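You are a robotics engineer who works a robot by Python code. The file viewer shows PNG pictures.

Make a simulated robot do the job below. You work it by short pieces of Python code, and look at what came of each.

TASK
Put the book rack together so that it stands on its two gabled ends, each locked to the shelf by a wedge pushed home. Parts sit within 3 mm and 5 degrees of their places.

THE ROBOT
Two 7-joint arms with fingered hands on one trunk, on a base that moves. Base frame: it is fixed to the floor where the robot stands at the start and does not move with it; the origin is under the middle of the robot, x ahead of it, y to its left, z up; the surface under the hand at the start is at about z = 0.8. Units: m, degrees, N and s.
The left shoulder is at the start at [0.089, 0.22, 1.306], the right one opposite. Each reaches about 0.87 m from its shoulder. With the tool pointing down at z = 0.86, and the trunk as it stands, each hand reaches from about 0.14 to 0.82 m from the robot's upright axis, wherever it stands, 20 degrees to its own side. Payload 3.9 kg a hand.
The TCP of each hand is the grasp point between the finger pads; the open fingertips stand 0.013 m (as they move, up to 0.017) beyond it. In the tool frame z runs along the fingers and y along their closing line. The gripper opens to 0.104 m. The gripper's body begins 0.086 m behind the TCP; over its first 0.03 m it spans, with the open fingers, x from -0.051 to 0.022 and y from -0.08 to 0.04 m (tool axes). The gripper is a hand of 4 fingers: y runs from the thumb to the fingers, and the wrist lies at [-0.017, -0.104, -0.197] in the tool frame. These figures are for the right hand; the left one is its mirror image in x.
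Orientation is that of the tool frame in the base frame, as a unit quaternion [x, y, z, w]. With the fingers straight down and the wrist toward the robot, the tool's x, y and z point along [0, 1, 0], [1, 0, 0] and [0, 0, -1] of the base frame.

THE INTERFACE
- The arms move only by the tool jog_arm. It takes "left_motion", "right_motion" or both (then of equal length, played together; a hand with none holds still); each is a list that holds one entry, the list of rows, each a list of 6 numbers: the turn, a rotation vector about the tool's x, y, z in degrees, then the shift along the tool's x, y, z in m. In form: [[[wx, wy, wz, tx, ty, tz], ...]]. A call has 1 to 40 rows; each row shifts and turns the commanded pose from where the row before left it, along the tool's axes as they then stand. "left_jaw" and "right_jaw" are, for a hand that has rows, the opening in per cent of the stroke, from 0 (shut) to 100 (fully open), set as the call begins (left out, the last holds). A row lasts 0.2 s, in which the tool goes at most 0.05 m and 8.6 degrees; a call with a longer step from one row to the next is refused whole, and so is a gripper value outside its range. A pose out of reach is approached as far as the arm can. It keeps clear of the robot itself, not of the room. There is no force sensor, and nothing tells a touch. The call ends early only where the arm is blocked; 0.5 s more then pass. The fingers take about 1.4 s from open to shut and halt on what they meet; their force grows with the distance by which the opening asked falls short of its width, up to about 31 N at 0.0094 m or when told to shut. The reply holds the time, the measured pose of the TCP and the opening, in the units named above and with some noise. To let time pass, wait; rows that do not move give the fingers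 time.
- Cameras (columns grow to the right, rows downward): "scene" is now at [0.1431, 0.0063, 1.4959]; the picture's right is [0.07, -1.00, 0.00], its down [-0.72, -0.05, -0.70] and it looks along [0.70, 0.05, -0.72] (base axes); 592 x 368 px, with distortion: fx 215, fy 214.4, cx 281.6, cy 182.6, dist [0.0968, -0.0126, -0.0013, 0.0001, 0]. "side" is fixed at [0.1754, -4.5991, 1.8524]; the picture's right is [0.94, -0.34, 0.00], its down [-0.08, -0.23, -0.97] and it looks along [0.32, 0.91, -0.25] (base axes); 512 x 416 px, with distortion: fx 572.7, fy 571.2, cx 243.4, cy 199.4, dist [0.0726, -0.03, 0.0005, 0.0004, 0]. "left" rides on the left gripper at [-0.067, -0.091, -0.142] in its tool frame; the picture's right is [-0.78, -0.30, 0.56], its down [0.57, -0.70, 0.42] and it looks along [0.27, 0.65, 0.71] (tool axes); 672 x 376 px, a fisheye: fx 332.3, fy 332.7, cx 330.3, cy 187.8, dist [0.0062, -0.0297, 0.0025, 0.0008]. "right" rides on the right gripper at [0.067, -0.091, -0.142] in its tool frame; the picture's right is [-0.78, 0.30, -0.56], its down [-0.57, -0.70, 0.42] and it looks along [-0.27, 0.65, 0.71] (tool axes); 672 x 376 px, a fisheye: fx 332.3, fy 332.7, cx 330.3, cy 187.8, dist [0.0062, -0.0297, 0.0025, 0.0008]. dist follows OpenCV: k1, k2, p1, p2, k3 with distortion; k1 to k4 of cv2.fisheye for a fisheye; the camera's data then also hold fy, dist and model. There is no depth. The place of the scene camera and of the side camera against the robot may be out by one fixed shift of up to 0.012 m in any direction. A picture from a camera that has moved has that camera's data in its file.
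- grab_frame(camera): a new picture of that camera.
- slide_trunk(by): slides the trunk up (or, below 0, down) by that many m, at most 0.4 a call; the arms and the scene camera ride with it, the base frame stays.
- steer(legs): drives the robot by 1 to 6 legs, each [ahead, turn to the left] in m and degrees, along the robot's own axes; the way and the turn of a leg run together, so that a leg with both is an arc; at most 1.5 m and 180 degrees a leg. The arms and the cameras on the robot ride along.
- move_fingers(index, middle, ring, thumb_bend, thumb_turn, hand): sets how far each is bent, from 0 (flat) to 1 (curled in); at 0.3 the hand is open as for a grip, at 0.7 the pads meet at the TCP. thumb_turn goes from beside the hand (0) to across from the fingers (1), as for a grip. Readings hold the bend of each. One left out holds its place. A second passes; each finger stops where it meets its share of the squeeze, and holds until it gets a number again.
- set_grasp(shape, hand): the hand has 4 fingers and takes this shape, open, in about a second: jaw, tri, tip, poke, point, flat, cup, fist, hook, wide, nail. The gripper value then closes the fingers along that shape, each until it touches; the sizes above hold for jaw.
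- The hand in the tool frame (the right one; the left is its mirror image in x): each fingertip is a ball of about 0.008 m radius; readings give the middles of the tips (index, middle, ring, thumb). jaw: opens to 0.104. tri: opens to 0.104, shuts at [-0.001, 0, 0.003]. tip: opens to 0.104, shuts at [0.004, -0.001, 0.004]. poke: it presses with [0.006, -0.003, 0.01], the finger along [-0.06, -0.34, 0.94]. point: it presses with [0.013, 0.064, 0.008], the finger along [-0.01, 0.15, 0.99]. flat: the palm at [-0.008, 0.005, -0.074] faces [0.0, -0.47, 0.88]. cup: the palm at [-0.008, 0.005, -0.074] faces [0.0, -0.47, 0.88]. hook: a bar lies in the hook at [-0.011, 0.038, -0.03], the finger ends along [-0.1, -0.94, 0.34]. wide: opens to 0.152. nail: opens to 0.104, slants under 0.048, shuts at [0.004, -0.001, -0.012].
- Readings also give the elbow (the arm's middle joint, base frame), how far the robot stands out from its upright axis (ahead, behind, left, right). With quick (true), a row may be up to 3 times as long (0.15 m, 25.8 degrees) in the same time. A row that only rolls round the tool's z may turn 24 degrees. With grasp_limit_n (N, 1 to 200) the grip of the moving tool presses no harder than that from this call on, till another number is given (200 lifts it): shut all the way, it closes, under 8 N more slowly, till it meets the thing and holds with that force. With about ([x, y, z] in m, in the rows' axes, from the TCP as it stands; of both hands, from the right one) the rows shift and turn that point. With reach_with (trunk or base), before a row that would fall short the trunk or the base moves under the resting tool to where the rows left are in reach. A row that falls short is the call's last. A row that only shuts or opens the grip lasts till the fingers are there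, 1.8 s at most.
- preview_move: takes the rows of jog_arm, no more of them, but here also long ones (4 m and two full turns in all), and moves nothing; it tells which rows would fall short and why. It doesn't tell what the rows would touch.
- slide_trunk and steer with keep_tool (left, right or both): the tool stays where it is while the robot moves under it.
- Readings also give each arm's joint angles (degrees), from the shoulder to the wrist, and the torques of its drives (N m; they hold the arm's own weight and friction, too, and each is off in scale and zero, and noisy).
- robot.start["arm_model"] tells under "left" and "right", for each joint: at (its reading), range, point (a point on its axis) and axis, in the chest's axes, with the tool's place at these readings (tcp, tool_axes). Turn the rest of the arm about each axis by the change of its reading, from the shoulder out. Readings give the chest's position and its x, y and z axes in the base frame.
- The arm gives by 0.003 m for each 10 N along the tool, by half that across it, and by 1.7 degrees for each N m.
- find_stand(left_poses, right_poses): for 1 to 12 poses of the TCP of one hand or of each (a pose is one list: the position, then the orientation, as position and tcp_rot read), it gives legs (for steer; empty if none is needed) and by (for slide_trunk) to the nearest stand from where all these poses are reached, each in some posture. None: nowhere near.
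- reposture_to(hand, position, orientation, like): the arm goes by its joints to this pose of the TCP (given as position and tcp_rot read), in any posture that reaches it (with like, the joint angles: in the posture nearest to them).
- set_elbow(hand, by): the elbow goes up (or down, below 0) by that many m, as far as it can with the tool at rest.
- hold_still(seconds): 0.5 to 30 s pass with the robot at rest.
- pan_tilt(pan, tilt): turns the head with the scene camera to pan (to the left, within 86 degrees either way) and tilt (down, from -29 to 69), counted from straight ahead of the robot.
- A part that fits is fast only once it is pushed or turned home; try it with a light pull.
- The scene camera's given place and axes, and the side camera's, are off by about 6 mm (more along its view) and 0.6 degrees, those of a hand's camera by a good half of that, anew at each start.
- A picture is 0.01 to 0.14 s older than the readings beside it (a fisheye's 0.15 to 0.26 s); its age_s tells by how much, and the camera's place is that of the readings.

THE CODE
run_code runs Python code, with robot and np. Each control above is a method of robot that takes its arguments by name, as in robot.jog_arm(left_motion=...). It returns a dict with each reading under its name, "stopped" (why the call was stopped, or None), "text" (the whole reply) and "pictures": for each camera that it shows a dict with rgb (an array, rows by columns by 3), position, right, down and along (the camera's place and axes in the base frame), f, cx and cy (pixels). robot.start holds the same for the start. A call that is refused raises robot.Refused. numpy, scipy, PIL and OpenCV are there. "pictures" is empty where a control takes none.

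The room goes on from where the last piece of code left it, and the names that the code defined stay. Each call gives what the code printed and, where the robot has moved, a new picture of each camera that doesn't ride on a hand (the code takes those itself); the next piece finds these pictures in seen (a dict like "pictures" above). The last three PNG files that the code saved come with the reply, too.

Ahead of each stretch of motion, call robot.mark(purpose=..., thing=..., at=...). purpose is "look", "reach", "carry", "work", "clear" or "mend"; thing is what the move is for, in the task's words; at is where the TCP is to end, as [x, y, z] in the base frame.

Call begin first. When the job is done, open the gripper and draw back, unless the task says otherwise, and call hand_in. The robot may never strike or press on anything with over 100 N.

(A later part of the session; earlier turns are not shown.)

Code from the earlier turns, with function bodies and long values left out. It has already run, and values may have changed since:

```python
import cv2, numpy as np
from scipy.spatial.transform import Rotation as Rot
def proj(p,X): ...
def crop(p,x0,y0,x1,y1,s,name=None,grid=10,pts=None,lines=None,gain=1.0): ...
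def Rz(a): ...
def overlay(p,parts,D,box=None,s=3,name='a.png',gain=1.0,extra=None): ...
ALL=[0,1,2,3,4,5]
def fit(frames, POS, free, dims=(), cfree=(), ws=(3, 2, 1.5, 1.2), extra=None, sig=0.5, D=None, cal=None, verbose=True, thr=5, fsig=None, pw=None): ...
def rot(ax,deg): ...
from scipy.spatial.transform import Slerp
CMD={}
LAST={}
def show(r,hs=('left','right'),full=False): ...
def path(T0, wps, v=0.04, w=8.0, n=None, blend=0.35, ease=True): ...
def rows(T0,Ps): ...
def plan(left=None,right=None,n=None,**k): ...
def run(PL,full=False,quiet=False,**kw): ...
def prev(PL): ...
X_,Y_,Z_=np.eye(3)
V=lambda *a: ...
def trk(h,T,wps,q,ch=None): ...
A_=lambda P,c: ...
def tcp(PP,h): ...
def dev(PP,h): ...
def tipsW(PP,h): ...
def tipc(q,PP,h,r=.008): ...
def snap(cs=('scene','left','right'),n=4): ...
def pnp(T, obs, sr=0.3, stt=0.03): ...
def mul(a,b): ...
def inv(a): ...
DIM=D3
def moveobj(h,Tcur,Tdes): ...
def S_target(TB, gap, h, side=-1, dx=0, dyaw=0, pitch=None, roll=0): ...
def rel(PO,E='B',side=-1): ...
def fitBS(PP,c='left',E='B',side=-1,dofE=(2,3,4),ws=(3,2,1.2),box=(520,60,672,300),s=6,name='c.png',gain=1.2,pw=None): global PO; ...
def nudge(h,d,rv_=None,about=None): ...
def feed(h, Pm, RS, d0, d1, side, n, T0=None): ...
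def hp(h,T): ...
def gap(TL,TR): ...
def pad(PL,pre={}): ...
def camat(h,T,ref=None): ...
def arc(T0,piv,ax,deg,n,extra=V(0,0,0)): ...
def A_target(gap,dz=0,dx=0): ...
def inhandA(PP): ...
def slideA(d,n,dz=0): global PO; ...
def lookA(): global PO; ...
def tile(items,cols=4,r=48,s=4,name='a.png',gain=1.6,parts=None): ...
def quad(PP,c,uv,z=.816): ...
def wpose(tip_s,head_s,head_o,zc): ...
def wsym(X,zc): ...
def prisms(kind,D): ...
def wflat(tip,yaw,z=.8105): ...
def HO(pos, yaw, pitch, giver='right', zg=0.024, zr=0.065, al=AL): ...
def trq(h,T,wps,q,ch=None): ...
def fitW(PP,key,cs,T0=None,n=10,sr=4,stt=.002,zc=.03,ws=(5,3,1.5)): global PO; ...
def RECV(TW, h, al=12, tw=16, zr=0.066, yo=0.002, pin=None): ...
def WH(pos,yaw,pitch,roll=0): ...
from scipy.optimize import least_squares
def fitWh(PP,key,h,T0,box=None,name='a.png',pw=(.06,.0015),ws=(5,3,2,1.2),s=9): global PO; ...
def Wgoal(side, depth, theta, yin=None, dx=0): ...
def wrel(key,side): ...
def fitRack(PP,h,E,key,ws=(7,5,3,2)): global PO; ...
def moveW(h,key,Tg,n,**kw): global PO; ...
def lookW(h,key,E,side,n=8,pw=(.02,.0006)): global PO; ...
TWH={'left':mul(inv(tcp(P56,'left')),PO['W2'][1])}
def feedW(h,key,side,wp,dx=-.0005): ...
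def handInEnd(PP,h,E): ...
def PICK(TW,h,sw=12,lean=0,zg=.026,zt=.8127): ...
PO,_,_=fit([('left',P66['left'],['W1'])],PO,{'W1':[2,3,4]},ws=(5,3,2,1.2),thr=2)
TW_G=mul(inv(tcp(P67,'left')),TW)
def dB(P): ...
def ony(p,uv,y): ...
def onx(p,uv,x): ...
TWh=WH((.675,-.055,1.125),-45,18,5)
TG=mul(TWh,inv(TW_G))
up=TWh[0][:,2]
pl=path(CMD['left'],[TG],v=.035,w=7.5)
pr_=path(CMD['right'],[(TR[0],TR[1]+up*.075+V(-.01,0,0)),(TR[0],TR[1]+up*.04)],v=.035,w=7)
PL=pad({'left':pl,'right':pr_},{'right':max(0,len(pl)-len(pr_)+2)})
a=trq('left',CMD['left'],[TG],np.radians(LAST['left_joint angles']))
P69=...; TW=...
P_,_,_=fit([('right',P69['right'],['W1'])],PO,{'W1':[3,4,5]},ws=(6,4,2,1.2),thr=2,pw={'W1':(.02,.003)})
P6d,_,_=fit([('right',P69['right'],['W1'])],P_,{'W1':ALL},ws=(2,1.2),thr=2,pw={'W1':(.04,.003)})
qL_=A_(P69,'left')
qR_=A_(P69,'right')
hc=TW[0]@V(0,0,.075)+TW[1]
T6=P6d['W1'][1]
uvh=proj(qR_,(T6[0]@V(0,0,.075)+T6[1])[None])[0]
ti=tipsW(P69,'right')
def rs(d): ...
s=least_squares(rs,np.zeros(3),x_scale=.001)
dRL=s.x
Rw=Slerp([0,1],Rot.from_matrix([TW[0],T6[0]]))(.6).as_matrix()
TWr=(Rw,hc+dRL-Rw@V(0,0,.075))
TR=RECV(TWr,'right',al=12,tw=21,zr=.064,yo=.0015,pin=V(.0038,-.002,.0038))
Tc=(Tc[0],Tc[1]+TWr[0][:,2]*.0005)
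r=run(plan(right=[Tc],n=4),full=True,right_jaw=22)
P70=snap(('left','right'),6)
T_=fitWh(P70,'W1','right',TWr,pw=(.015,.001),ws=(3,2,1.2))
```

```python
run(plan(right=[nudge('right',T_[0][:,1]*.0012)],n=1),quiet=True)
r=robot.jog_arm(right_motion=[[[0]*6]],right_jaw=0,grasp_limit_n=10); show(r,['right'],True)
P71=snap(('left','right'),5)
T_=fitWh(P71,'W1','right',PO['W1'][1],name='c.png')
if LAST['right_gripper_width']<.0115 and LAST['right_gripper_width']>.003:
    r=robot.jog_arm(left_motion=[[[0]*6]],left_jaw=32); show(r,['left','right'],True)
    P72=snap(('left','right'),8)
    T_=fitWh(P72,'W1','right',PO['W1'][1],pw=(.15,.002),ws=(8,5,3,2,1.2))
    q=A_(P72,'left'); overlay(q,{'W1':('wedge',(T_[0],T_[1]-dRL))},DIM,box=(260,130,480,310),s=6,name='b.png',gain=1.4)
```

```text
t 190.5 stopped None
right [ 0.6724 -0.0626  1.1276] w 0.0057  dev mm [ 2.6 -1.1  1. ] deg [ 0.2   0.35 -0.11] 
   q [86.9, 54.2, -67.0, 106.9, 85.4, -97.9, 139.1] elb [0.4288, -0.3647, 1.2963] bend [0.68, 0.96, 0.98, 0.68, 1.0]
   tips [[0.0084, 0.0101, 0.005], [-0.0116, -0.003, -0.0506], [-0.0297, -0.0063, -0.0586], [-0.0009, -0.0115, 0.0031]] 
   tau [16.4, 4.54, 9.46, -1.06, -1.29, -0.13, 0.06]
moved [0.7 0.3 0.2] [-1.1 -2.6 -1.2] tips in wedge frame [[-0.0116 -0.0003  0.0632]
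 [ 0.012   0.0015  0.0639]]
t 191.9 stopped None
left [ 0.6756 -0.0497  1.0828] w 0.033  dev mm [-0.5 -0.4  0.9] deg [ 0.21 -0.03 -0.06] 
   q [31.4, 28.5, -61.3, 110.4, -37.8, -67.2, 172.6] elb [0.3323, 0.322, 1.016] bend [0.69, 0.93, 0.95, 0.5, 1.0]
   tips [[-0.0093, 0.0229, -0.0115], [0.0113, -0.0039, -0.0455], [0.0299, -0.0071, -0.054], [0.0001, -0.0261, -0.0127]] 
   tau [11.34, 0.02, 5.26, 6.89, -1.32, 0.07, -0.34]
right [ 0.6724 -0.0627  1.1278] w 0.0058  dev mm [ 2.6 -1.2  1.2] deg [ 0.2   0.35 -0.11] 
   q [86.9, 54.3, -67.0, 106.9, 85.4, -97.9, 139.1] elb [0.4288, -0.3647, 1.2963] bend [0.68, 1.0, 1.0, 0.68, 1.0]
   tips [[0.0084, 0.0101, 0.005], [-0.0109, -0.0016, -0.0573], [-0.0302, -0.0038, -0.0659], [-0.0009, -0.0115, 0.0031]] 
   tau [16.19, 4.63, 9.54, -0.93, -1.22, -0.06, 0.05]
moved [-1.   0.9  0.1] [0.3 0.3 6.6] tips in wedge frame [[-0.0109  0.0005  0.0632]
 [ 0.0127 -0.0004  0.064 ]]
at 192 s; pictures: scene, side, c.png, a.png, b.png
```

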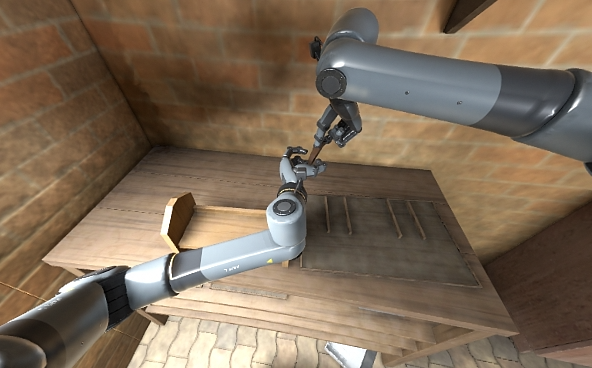

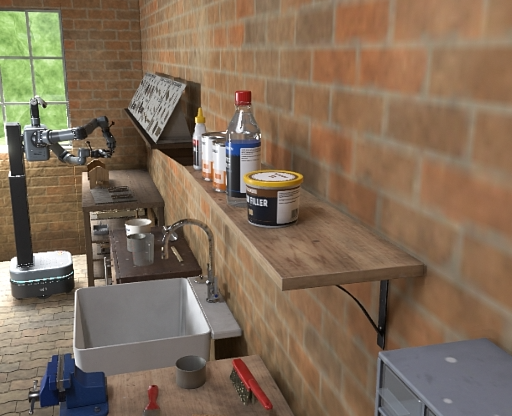

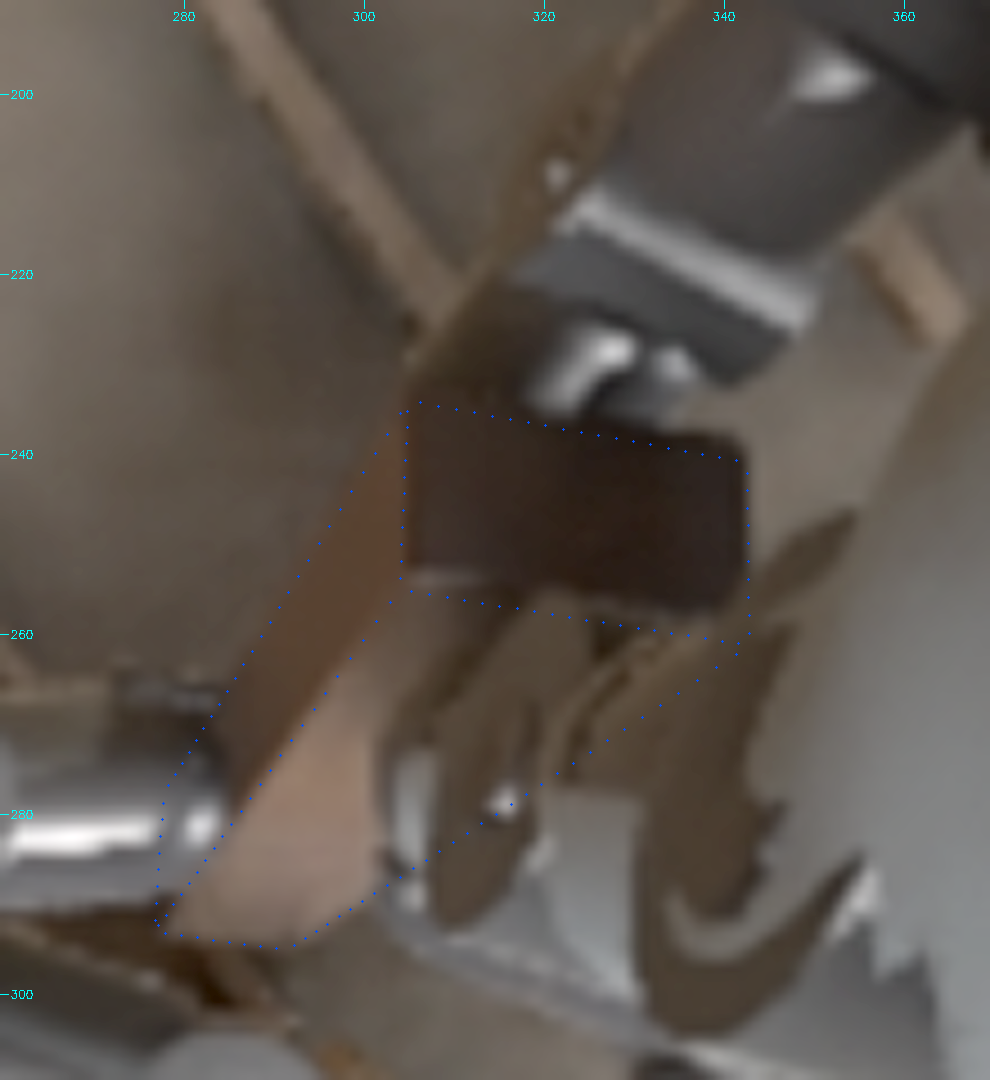

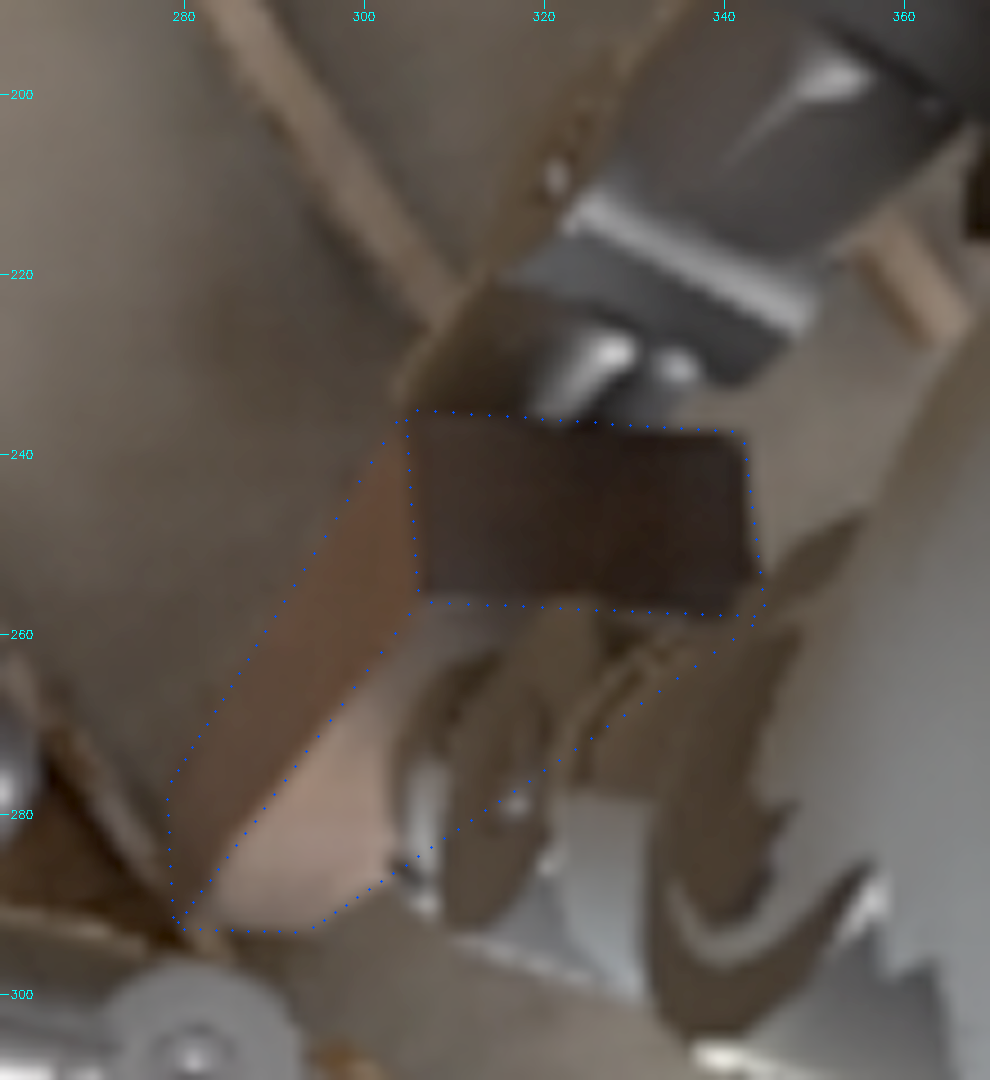

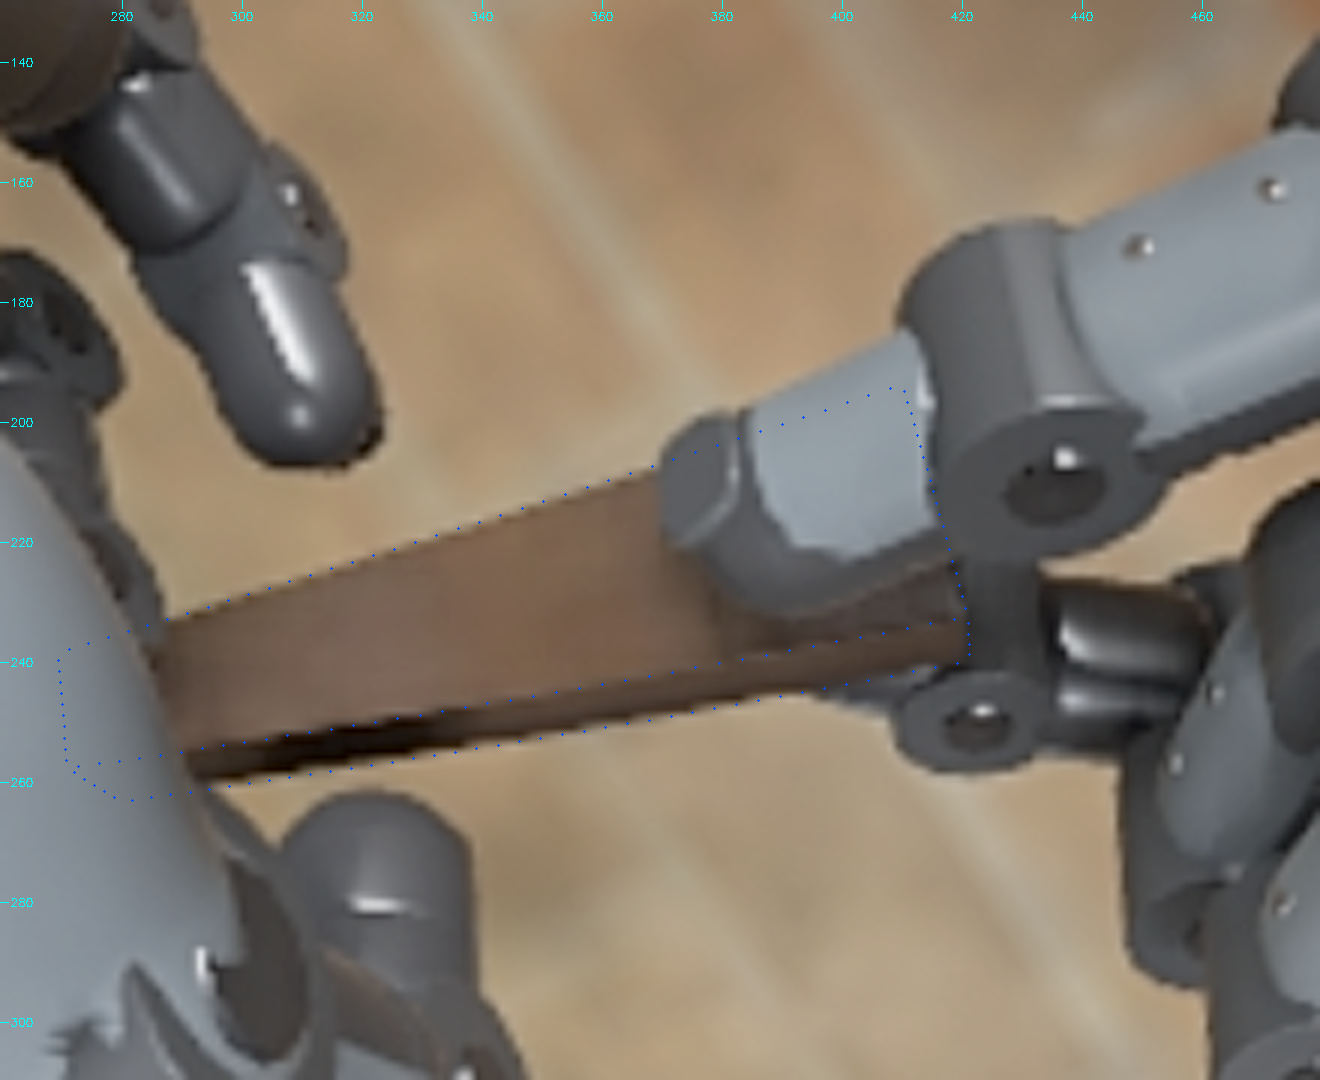

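```python
TWH['right']=mul(inv(tcp(P72,'right')),PO['W1'][1]); print(TWH['right'])
PO['S']=('shelf',(Rz(np.radians(-2.2)),V(.579,.1703,.8443))); RS,tS=PO['S'][1]
PO['B']=('end',(RS,RS@V(0,-(DIM['L']+DIM['ET'])/2,-.045)+tS)); PO['A']=('end',(RS,RS@V(0,(DIM['L']+DIM['ET'])/2,-.045)+tS))
Tg=Wgoal(-1,-.015,12,.0115); TI=mul(Tg,inv(TWH['right'])); print(TI[1],'cam',TI[0]@V(.067,-.091,-.142)+TI[1],'wrist',TI[0]@V(-.017,-.104,-.197)+TI[1])
cl=CMD['left']; cr=CMD['right']
Wl=[(cl[0],cl[1]-cl[0][:,2]*.05),(rot(Z_,20)@cl[0],V(.66,.30,1.12))]
Rm=Slerp([0,1],Rot.from_matrix([cr[0],TI[0]]))
Wr=[(Rm(.85).as_matrix(),TI[1]+V(.02,-.025,.075)),TI]
pl=path(cl,Wl,v=.04,blend=.3); pr_=path(cr,Wr,v=.03,w=6.5,blend=.4)
PL=pad({'left':pl,'right':pr_},{'right':4})
print(len(pl),len(pr_),np.array([gap(a,b) for a,b in zip(PL['left'],PL['right'])]).round(3))
print(np.array([mul(p,TWH['right'])[1] for p in pr_]).round(3))
a=trq('left',cl,Wl,np.radians(LAST['left_joint angles'])); print(a[1:4],a[4][[3,5]].round(2),dB(a[4]))
trk('right',cr,Wr,np.radians(LAST['right_joint angles']))
Tend=mul(Wgoal(-1,.062,12,-.003),inv(TWH['right']))
prev({'left':PL['left']+[PL['left'][-1]]*4,'right':PL['right']+path(TI,[Tend],n=4)})
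```

```text
(array([[-0.4343, -0.8774,  0.2039],
       [-0.8991,  0.436 , -0.0388],
       [-0.0549, -0.2002, -0.9782]]), array([-0.0088,  0.0026,  0.0663]))
[ 0.5692 -0.0277  0.9408] cam [0.5101 0.0106 1.1081] wrist [ 0.4557 -0.0724  1.128 ]
12 10 [0.029 0.039 0.04  0.053 0.073 0.099 0.134 0.171 0.186 0.204 0.21  0.205 0.198 0.195]
[[ 0.656 -0.037  1.057]
 [ 0.646 -0.037  1.041]
 [ 0.633 -0.037  1.02 ]
 [ 0.62  -0.036  0.999]
 [ 0.607 -0.035  0.978]
 [ 0.595 -0.033  0.956]
 [ 0.586 -0.028  0.932]
 [ 0.579 -0.019  0.906]
 [ 0.574 -0.013  0.886]
 [ 0.572 -0.01   0.876]]
(np.float64(2.906741280019194e-16), np.float64(13.502281450881219), np.float64(11.623372249895459)) [[0.14 0.36 0.98]
 [0.44 0.28 1.13]] 0.20906622423180754
      e0.000 m7 [ 72.  66. -81. 137.  46. -78. 135.] elb [ 0.38 -0.42  1.25] wr [ 0.48 -0.09  1.21]
      e0.000 m7 [ 57.  57. -82. 133.  25. -79. 133.] elb [ 0.38 -0.41  1.17] wr [ 0.46 -0.07  1.13]
every row is in reach
left fingertips at the last pose, as now bent (base frame): [[0.661, 0.326, 1.128], [0.616, 0.314, 1.115], [0.605, 0.313, 1.097], [0.638, 0.282, 1.126]]
right fingertips at the last pose, as now bent (base frame): [[0.584, -0.01, 0.863], [0.56, -0.044, 0.913], [0.549, -0.062, 0.913], [0.561, -0.008, 0.863]]
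at 192 s; pictures: scene, side
```

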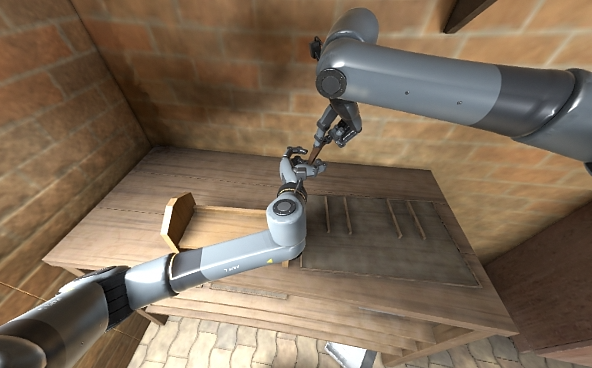

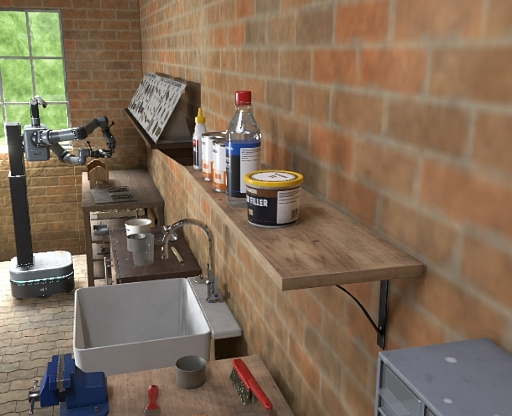

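```python
robot.mark(purpose='carry',thing='wedge',at=list(TI[1]))
r=run(PL,full=True)
P73=snap(('scene','right'),8); dev(P73,'right')
PO['W1']=('wedge',mul(tcp(P73,'right'),TWH['right']))
overlay(A_(P73,'right'),{k:PO[k] for k in('B','S','W1')},DIM,box=(0,100,400,376),s=3,name='c.png',gain=1.3)
fitRack(P73,'right','B','W1')
T_=fitWh(P73,'W1','right',PO['W1'][1],pw=(.02,.0006),ws=(3,2,1.2),name=None); wrel('W1',-1); TWH['right']=mul(inv(tcp(P73,'right')),T_)
overlay(A_(P73,'right'),{k:PO[k] for k in('B','S','W1')},DIM,box=(230,220,360,340),s=9,name='a.png',gain=1.3); crop(P73['right'],230,220,360,340,9,'b.png',gain=1.4)
```

```text
t 195.2 stopped None
left [0.66   0.3001 1.121 ] w 0.033  dev mm [0.  0.1 1. ] deg [ 0.02  0.27 -0.33] 
   q [-9.9, 32.9, -8.8, 130.9, -23.8, -47.6, 145.1] elb [0.1401, 0.3777, 0.9876] bend [0.69, 0.93, 0.95, 0.5, 1.0]
   tips [[-0.0093, 0.0229, -0.0115], [0.0113, -0.0039, -0.0455], [0.0299, -0.0071, -0.054], [0.0001, -0.0261, -0.0127]] 
   tau [6.28, 4.17, 3.55, 7.5, -1.31, 0.57, -0.3]
right [ 0.5696 -0.0282  0.9413] w 0.0058  dev mm [ 0.4 -0.5  0.5] deg [-0.13  0.28 -0.27] 
   q [65.4, 58.4, -90.1, 133.8, 27.5, -76.0, 138.8] elb [0.3959, -0.4075, 1.1981] bend [0.68, 1.0, 1.0, 0.68, 1.0]
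   tips [[0.0084, 0.0101, 0.005], [-0.0109, -0.0016, -0.0573], [-0.0302, -0.0038, -0.0659], [-0.0009, -0.0115, 0.0031]] 
   tau [11.78, 3.95, 8.3, 2.65, -1.33, -0.09, 0.06]
right tcp [ 0.5705 -0.0287  0.9413] dev [ 1.3 -1.   0.5] [ 0.08  0.27 -0.29]
res [(0, 'B', 164, 0.19), (0, 'S', 166, 0.19), (0, 'W1', 33, 0.51)]
B [0.5717 0.0105 0.7993] rot [ 0.07  0.28 -2.32] sd [0.21 0.18 0.11 0.64 0.62 0.51]
S [0.5791 0.1708 0.8443] rot [-0.04  0.03 -2.31] sd [0.21 0.27 0.07 0.19 0.41 0.43]
tip: dx 0.7  gap(lo-,lo+,hi-,hi+) [-59.8 -59.8 -59.7 -59.7] floor [0.1 0.3] roof [1.5 1.3] rel rot [-0.11 -0.25  0.01]
moved [-0.2 -0.8 -0.2] [-0.2 -0.3 -1. ] tips in wedge frame [[-0.0104  0.0009  0.0634]
 [ 0.0132  0.0004  0.0641]]
tip: dx 1.5  from shoulder-ET 12.1  from face 11.1  depth -15.4 | tilt out 12.3  tilt x 0.5  yaw -1.1
at 195 s; pictures: scene, side, c.png, a.png, b.png
```

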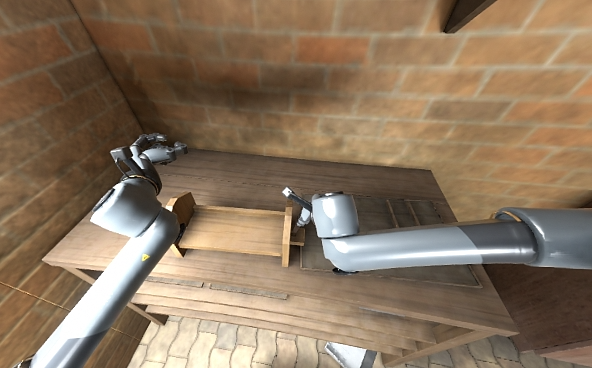

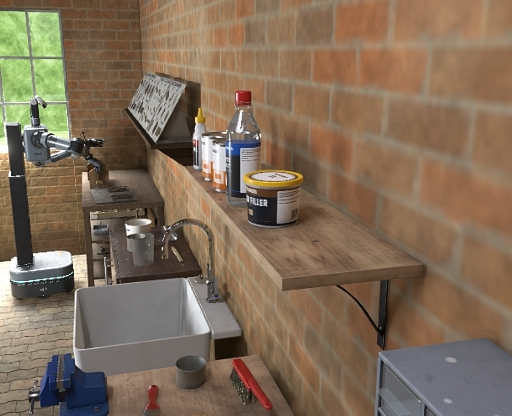

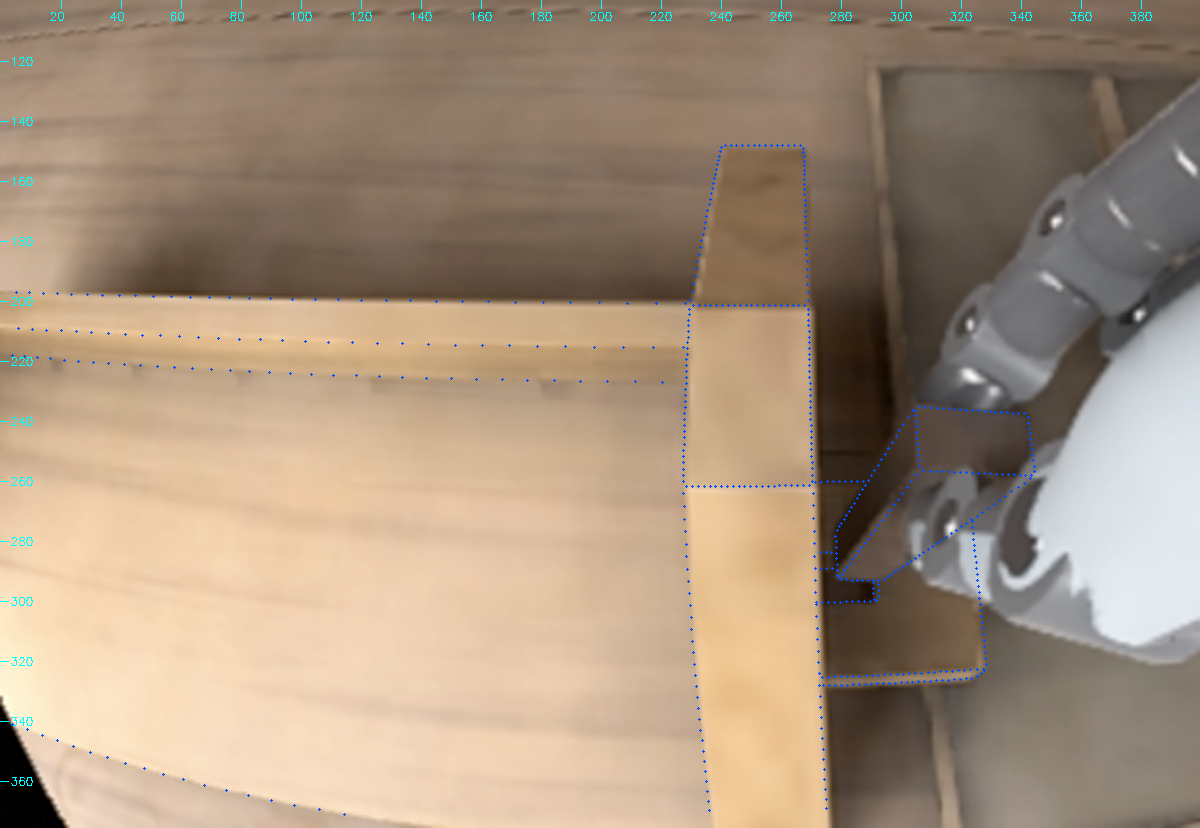

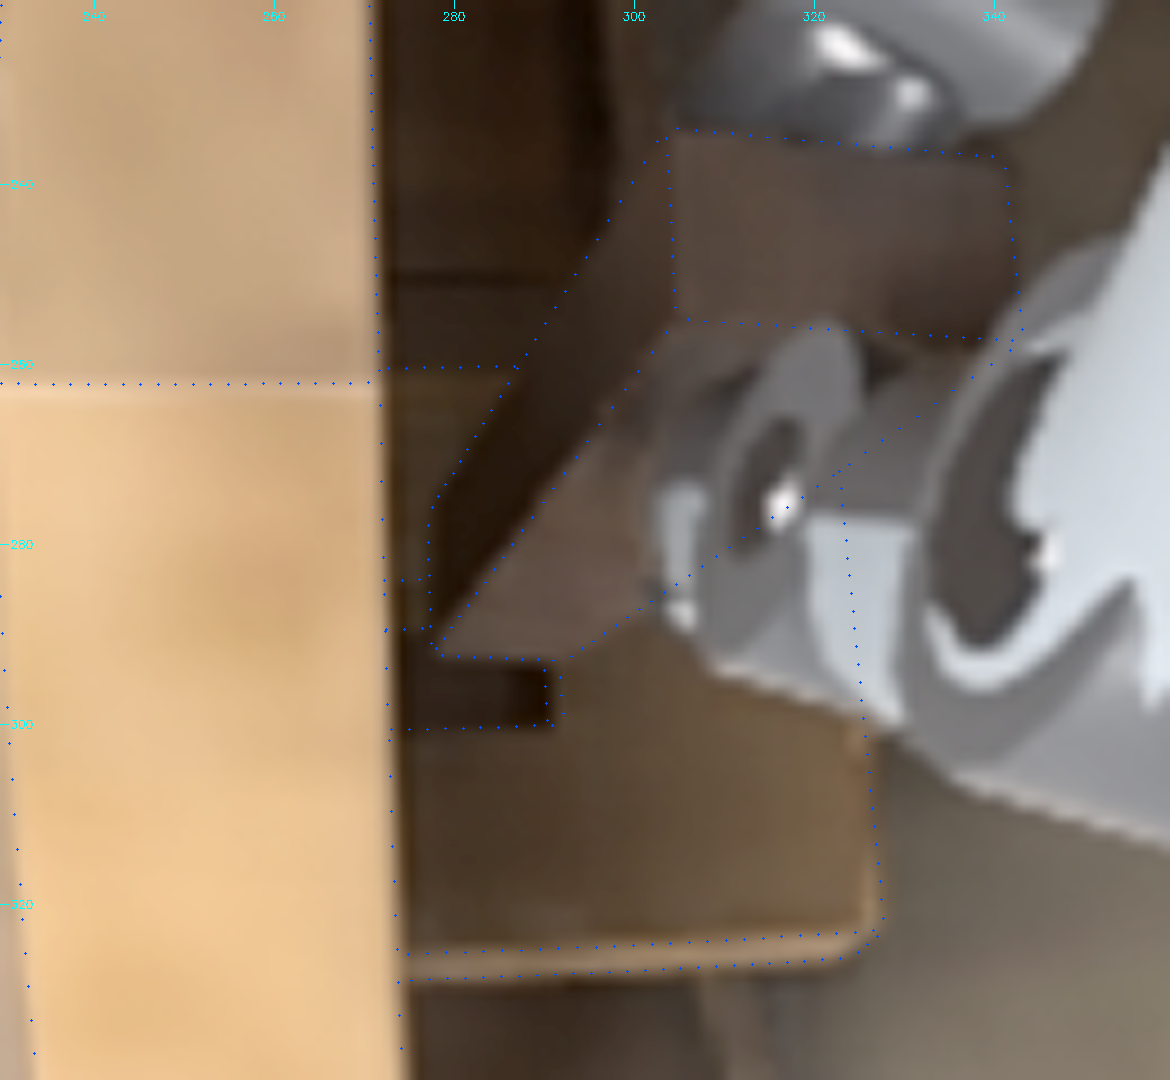

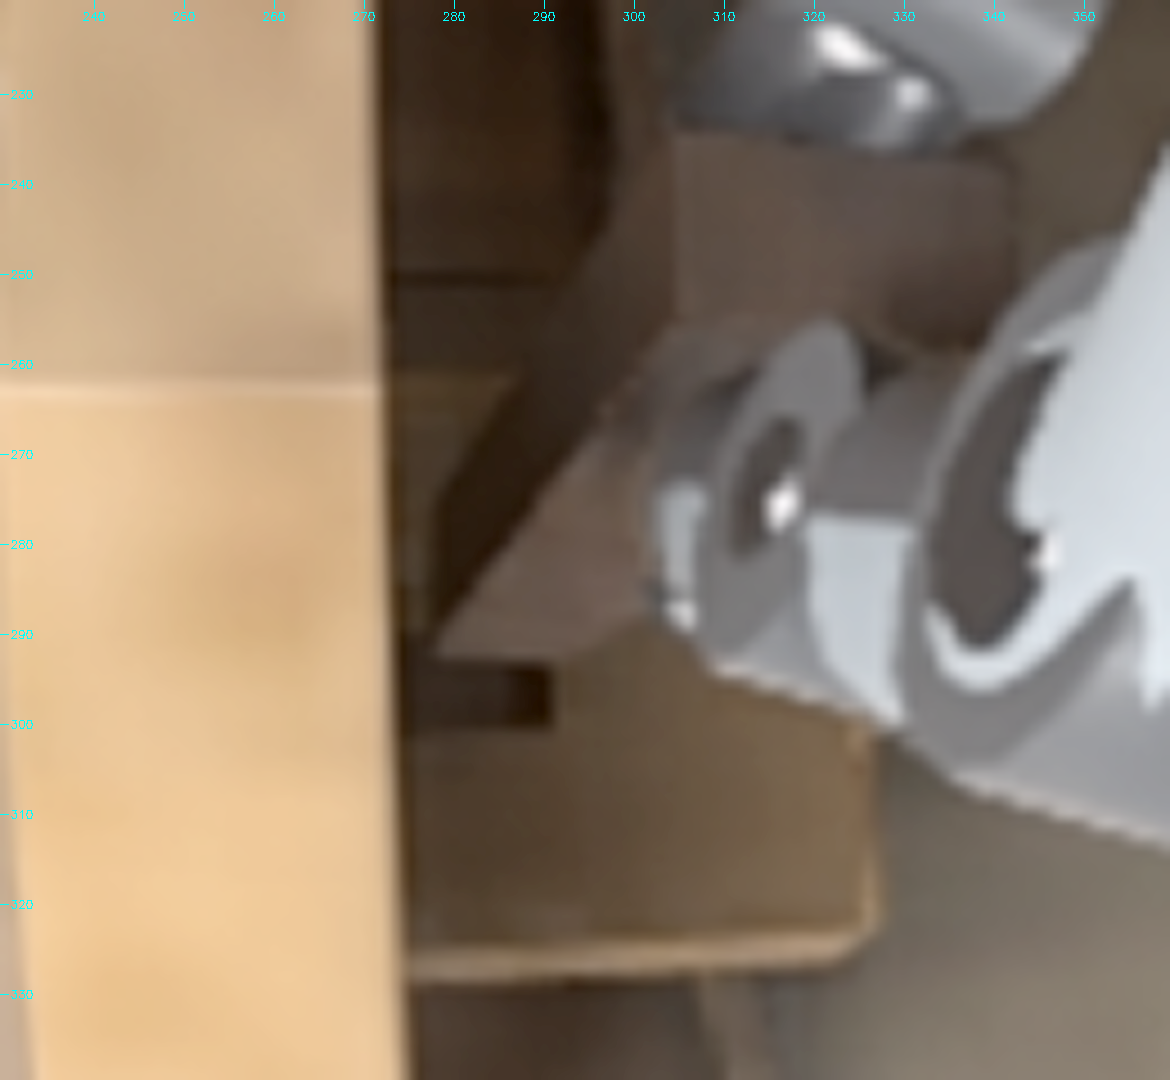

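```python
def lookW(h,key,E,side,n=8,pw=(.02,.0006)):
    global PO
    PP=snap(('scene',h),n); dev(PP,h)
    PO[key]=('wedge',mul(tcp(PP,h),TWH[h]))
    fitRack(PP,h,E,key,ws=(4,3,2))
    T_=fitWh(PP,key,h,PO[key][1],pw=pw,ws=(3,2,1.2),name=None); wrel(key,side); TWH[h]=mul(inv(tcp(PP,h)),T_)
    bx=(250,220,370,330)
    overlay(A_(PP,h),{k:PO[k] for k in(E,'S',key)},DIM,box=bx,s=9,name='a.png',gain=1.7); crop(PP[h],*bx,9,'b.png',gain=1.8)
    return PP
moveW('right','W1',Wgoal(-1,-.003,12,.0085,dx=-.0003),3)
P74=lookW('right','W1','B',-1)
```

```text
t 196.3 stopped None
right [ 0.5681 -0.0241  0.9295] w 0.0058  dev mm [ 1.  -0.3  1.1] deg [-0.06  0.2  -0.2 ] 
   q [64.3, 56.9, -91.4, 132.5, 24.5, -75.7, 138.7] elb [0.3989, -0.4065, 1.1933] bend [0.68, 1.0, 1.0, 0.68, 1.0]
right tcp [ 0.568  -0.0248  0.9299] dev [ 0.9 -1.   1.5] [-0.23  0.15 -0.15]
res [(0, 'B', 167, 0.15), (0, 'S', 147, 0.19), (0, 'W1', 42, 0.42)]
B [0.5711 0.0099 0.8001] rot [-0.07  0.31 -2.34] sd [0.19 0.16 0.1  0.58 0.56 0.43]
S [0.5786 0.1707 0.8451] rot [-0.19  0.08 -2.33] sd [0.21 0.27 0.07 0.2  0.55 0.4 ]
tip: dx 0.7  gap(lo-,lo+,hi-,hi+) [-59.4 -59.4 -59.4 -59.4] floor [0.6 0.8] roof [1.  0.8] rel rot [-0.12 -0.23  0.  ]
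moved [0.1 0.  0. ] [-0.1 -0.1 -0.5] tips in wedge frame [[-0.0104  0.0006  0.0634]
 [ 0.0132  0.0004  0.064 ]]
tip: dx -0.2  from shoulder-ET 8.9  from face 7.6  depth -2.5 | tilt out 12.0  tilt x -0.0  yaw -0.3
at 196 s; pictures: scene, side, a.png, b.png
```

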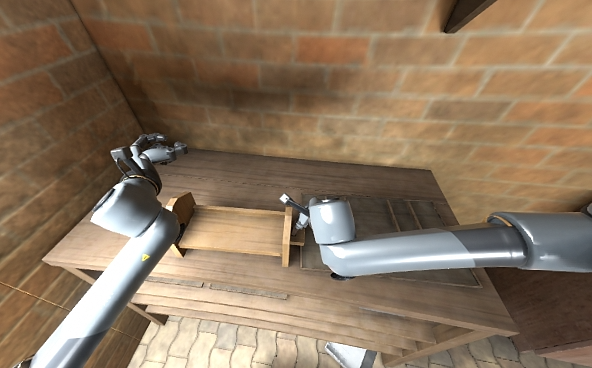

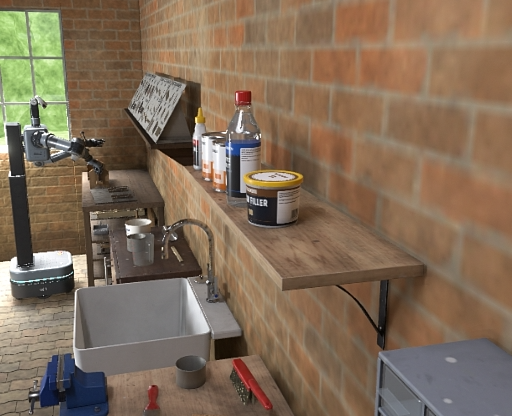

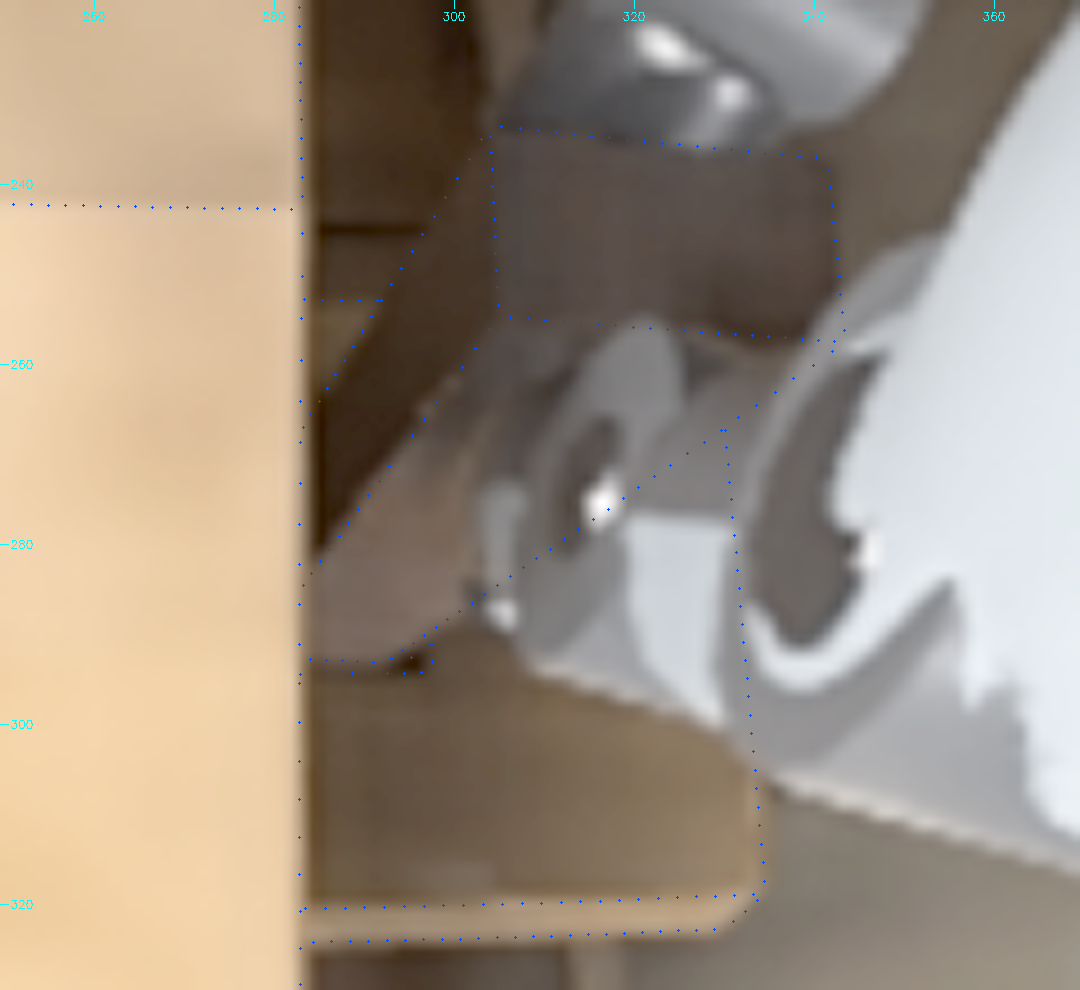

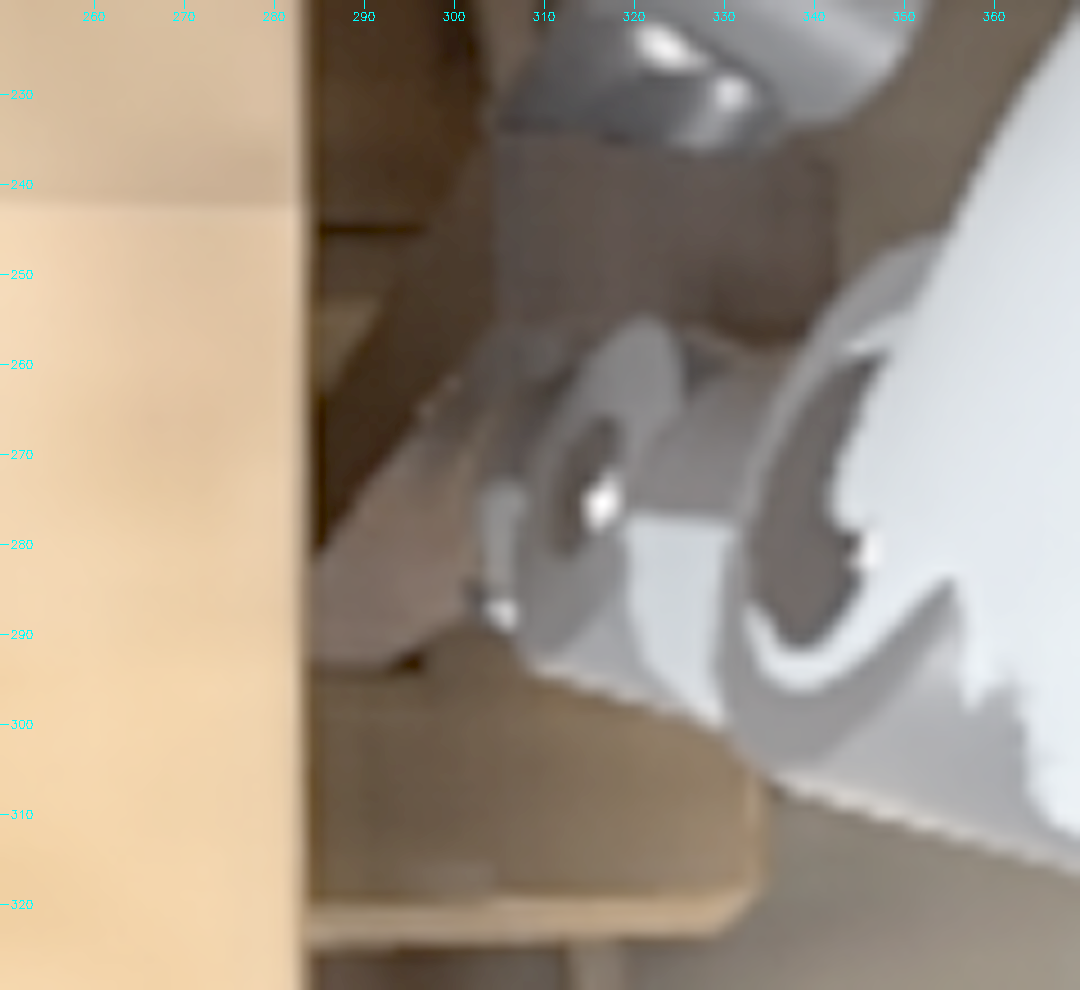

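```python
robot.mark(purpose='work',thing='wedge',at=[.571,-.009,.876])
moveW('right','W1',Wgoal(-1,.010,10.5,.008,dx=-.0002),3,full=True)
P75=lookW('right','W1','B',-1)
```

```text
t 197.4 stopped None
right [ 0.5689 -0.0218  0.9171] w 0.0058  dev mm [ 1.7 -0.4  0.8] deg [ 0.14 -0.09 -0.25] 
   q [65.0, 55.3, -93.4, 130.9, 23.7, -75.9, 139.2] elb [0.4016, -0.3989, 1.1899] bend [0.68, 1.0, 1.0, 0.68, 1.0]
   tips [[0.0084, 0.0101, 0.005], [-0.0109, -0.0016, -0.0573], [-0.0302, -0.0038, -0.0659], [-0.0009, -0.0115, 0.0031]] 
   tau [12.0, 3.14, 8.15, 2.73, -1.34, -0.18, 0.05]
right tcp [ 0.568  -0.0231  0.9175] dev [ 0.8 -1.7  1.2] [ 0.12  0.07 -0.15]
res [(0, 'B', 172, 0.18), (0, 'S', 140, 0.18), (0, 'W1', 19, 0.42)]
B [0.5704 0.0087 0.8002] rot [-0.2   0.34 -2.36] sd [0.18 0.15 0.09 0.56 0.53 0.35]
S [0.5778 0.1703 0.8454] rot [-0.25  0.15 -2.32] sd [0.2  0.27 0.08 0.2  0.46 0.39]
tip: dx 0.6  gap(lo-,lo+,hi-,hi+) [-58.7 -58.7 -58.7 -58.7] floor [1.  1.2] roof [0.6 0.4] rel rot [-0.05 -0.18  0.04]
moved [0.1 0.1 0. ] [-0.1  0.2 -0.2] tips in wedge frame [[-0.0107  0.0004  0.0633]
 [ 0.0129  0.0002  0.0641]]
tip: dx 0.5  from shoulder-ET 8.0  from face 6.1  depth 10.6 | tilt out 11.0  tilt x -0.3  yaw -0.2
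at 197 s; pictures: scene, side, a.png, b.png
```

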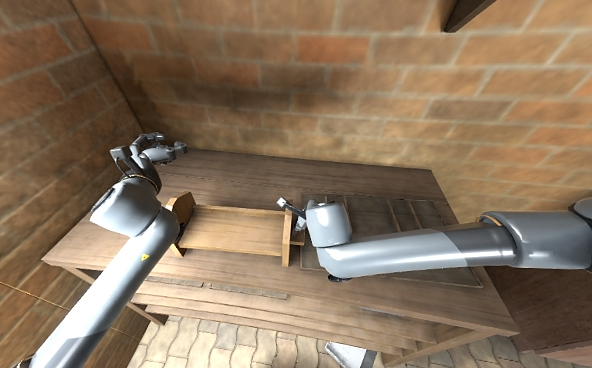

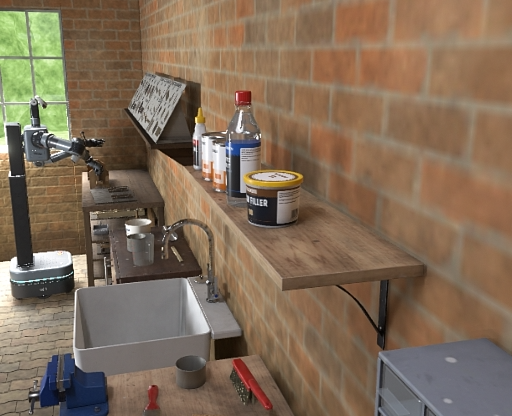

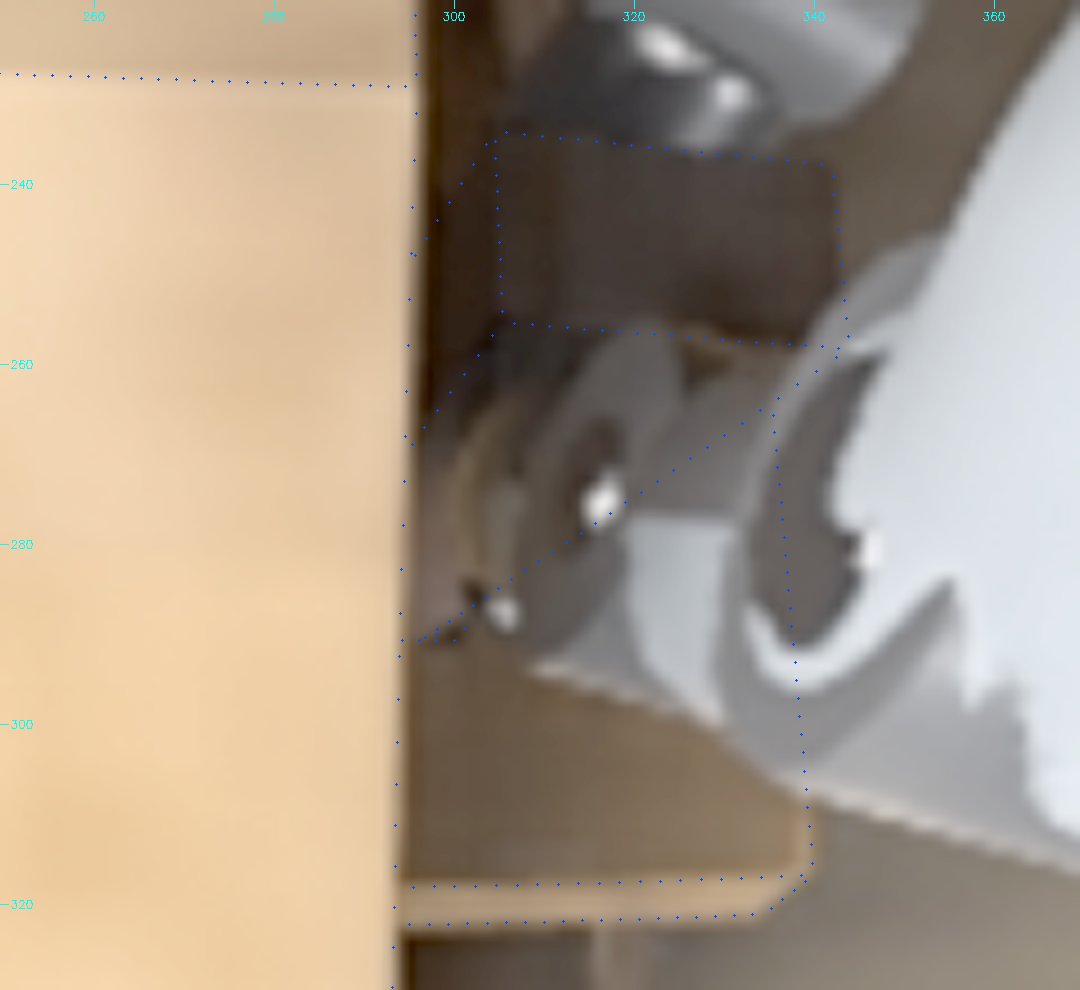

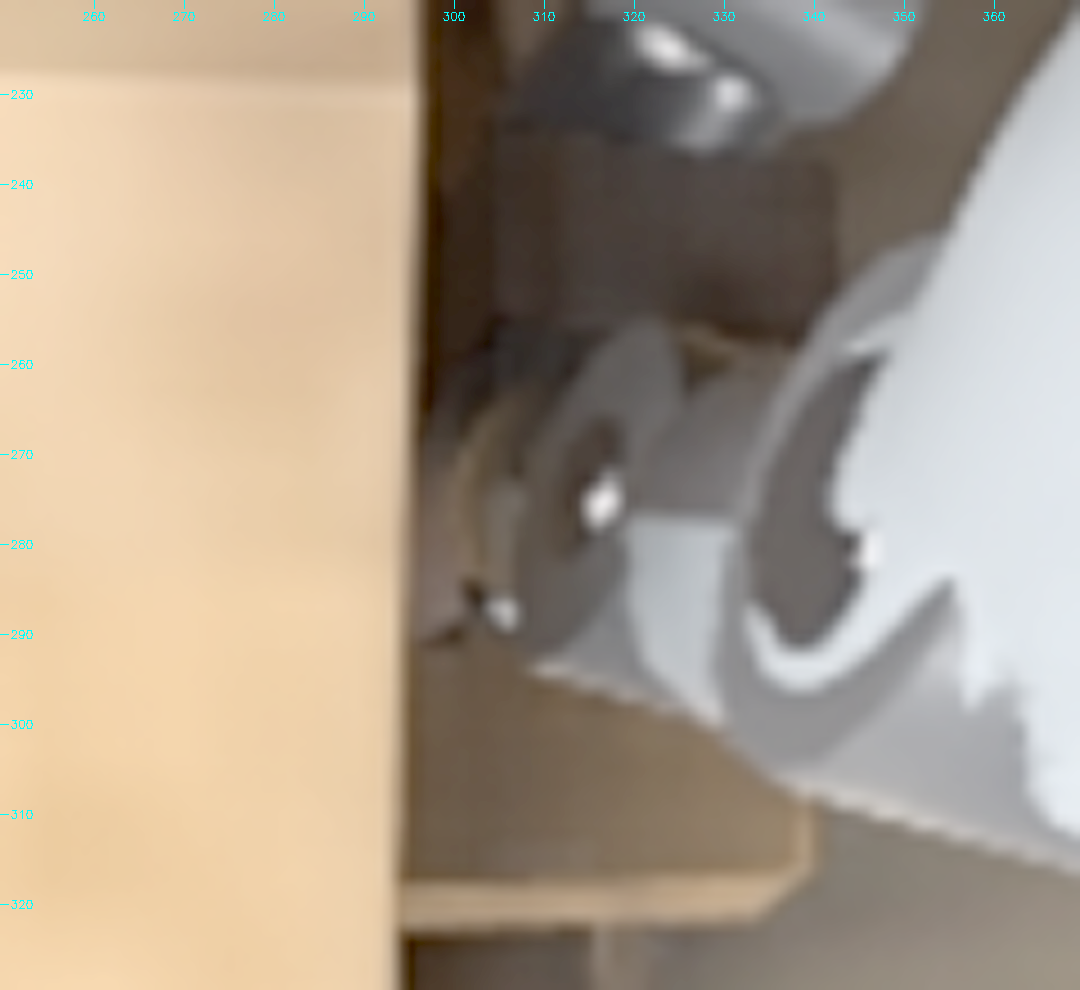

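```python
wp=[(.016,8.8,.0081,8.8),(.021,7.0,.0080,7.5),(.028,5.4,.0076,8.5),(.035,4.3,.0071,10),(.041,3.9,.0066,11.5),(.044,3.85,.0063,12)]
pl=feedW('right','W1',-1,wp,dx=.0001); print(np.array([p[1] for p in pl]).round(4))
r=run({'right':pl},full=True)
P76=snap(('scene','right'),8); dev(P76,'right'); handInEnd(P76,'right','B')
crop(P76['right'],280,200,400,330,8,'b.png',gain=1.8)
crop(P76['scene'],250,170,370,280,9,'c.png',gain=1.4)
```

```text
[[ 0.5673 -0.0191  0.9115]
 [ 0.5674 -0.017   0.9069]
 [ 0.5675 -0.0149  0.9   ]
 [ 0.5675 -0.0132  0.8931]
 [ 0.5675 -0.0123  0.8871]
 [ 0.5675 -0.012   0.884 ]]
t 198.9 stopped None
right [ 0.5694 -0.0144  0.8862] w 0.0069  dev mm [ 1.9 -2.4  2.2] deg [-0.11  0.28  0.08] 
   q [62.1, 51.9, -94.8, 126.3, 20.2, -73.2, 139.9] elb [0.402, -0.3905, 1.1687] bend [0.67, 1.0, 1.0, 0.68, 1.0]
   tips [[0.0081, 0.0115, 0.0041], [-0.0109, -0.0016, -0.0573], [-0.0302, -0.0038, -0.0659], [-0.0008, -0.0099, 0.0029]] 
   tau [11.69, 2.83, 7.47, 3.65, -1.18, 0.3, 0.15]
right tcp [ 0.5688 -0.0134  0.8868] dev [ 1.3 -1.4  2.8] [-0.07  0.31  0.18]
tcp in end frame mm [  4.6 -24.5  82. ] cmd z 884.0 tips [[18.6, -20.5, 80.0], [-4.6, -20.2, 80.2]] end [0.5647 0.011  0.8048]
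at 199 s; pictures: scene, side, b.png, c.png
```

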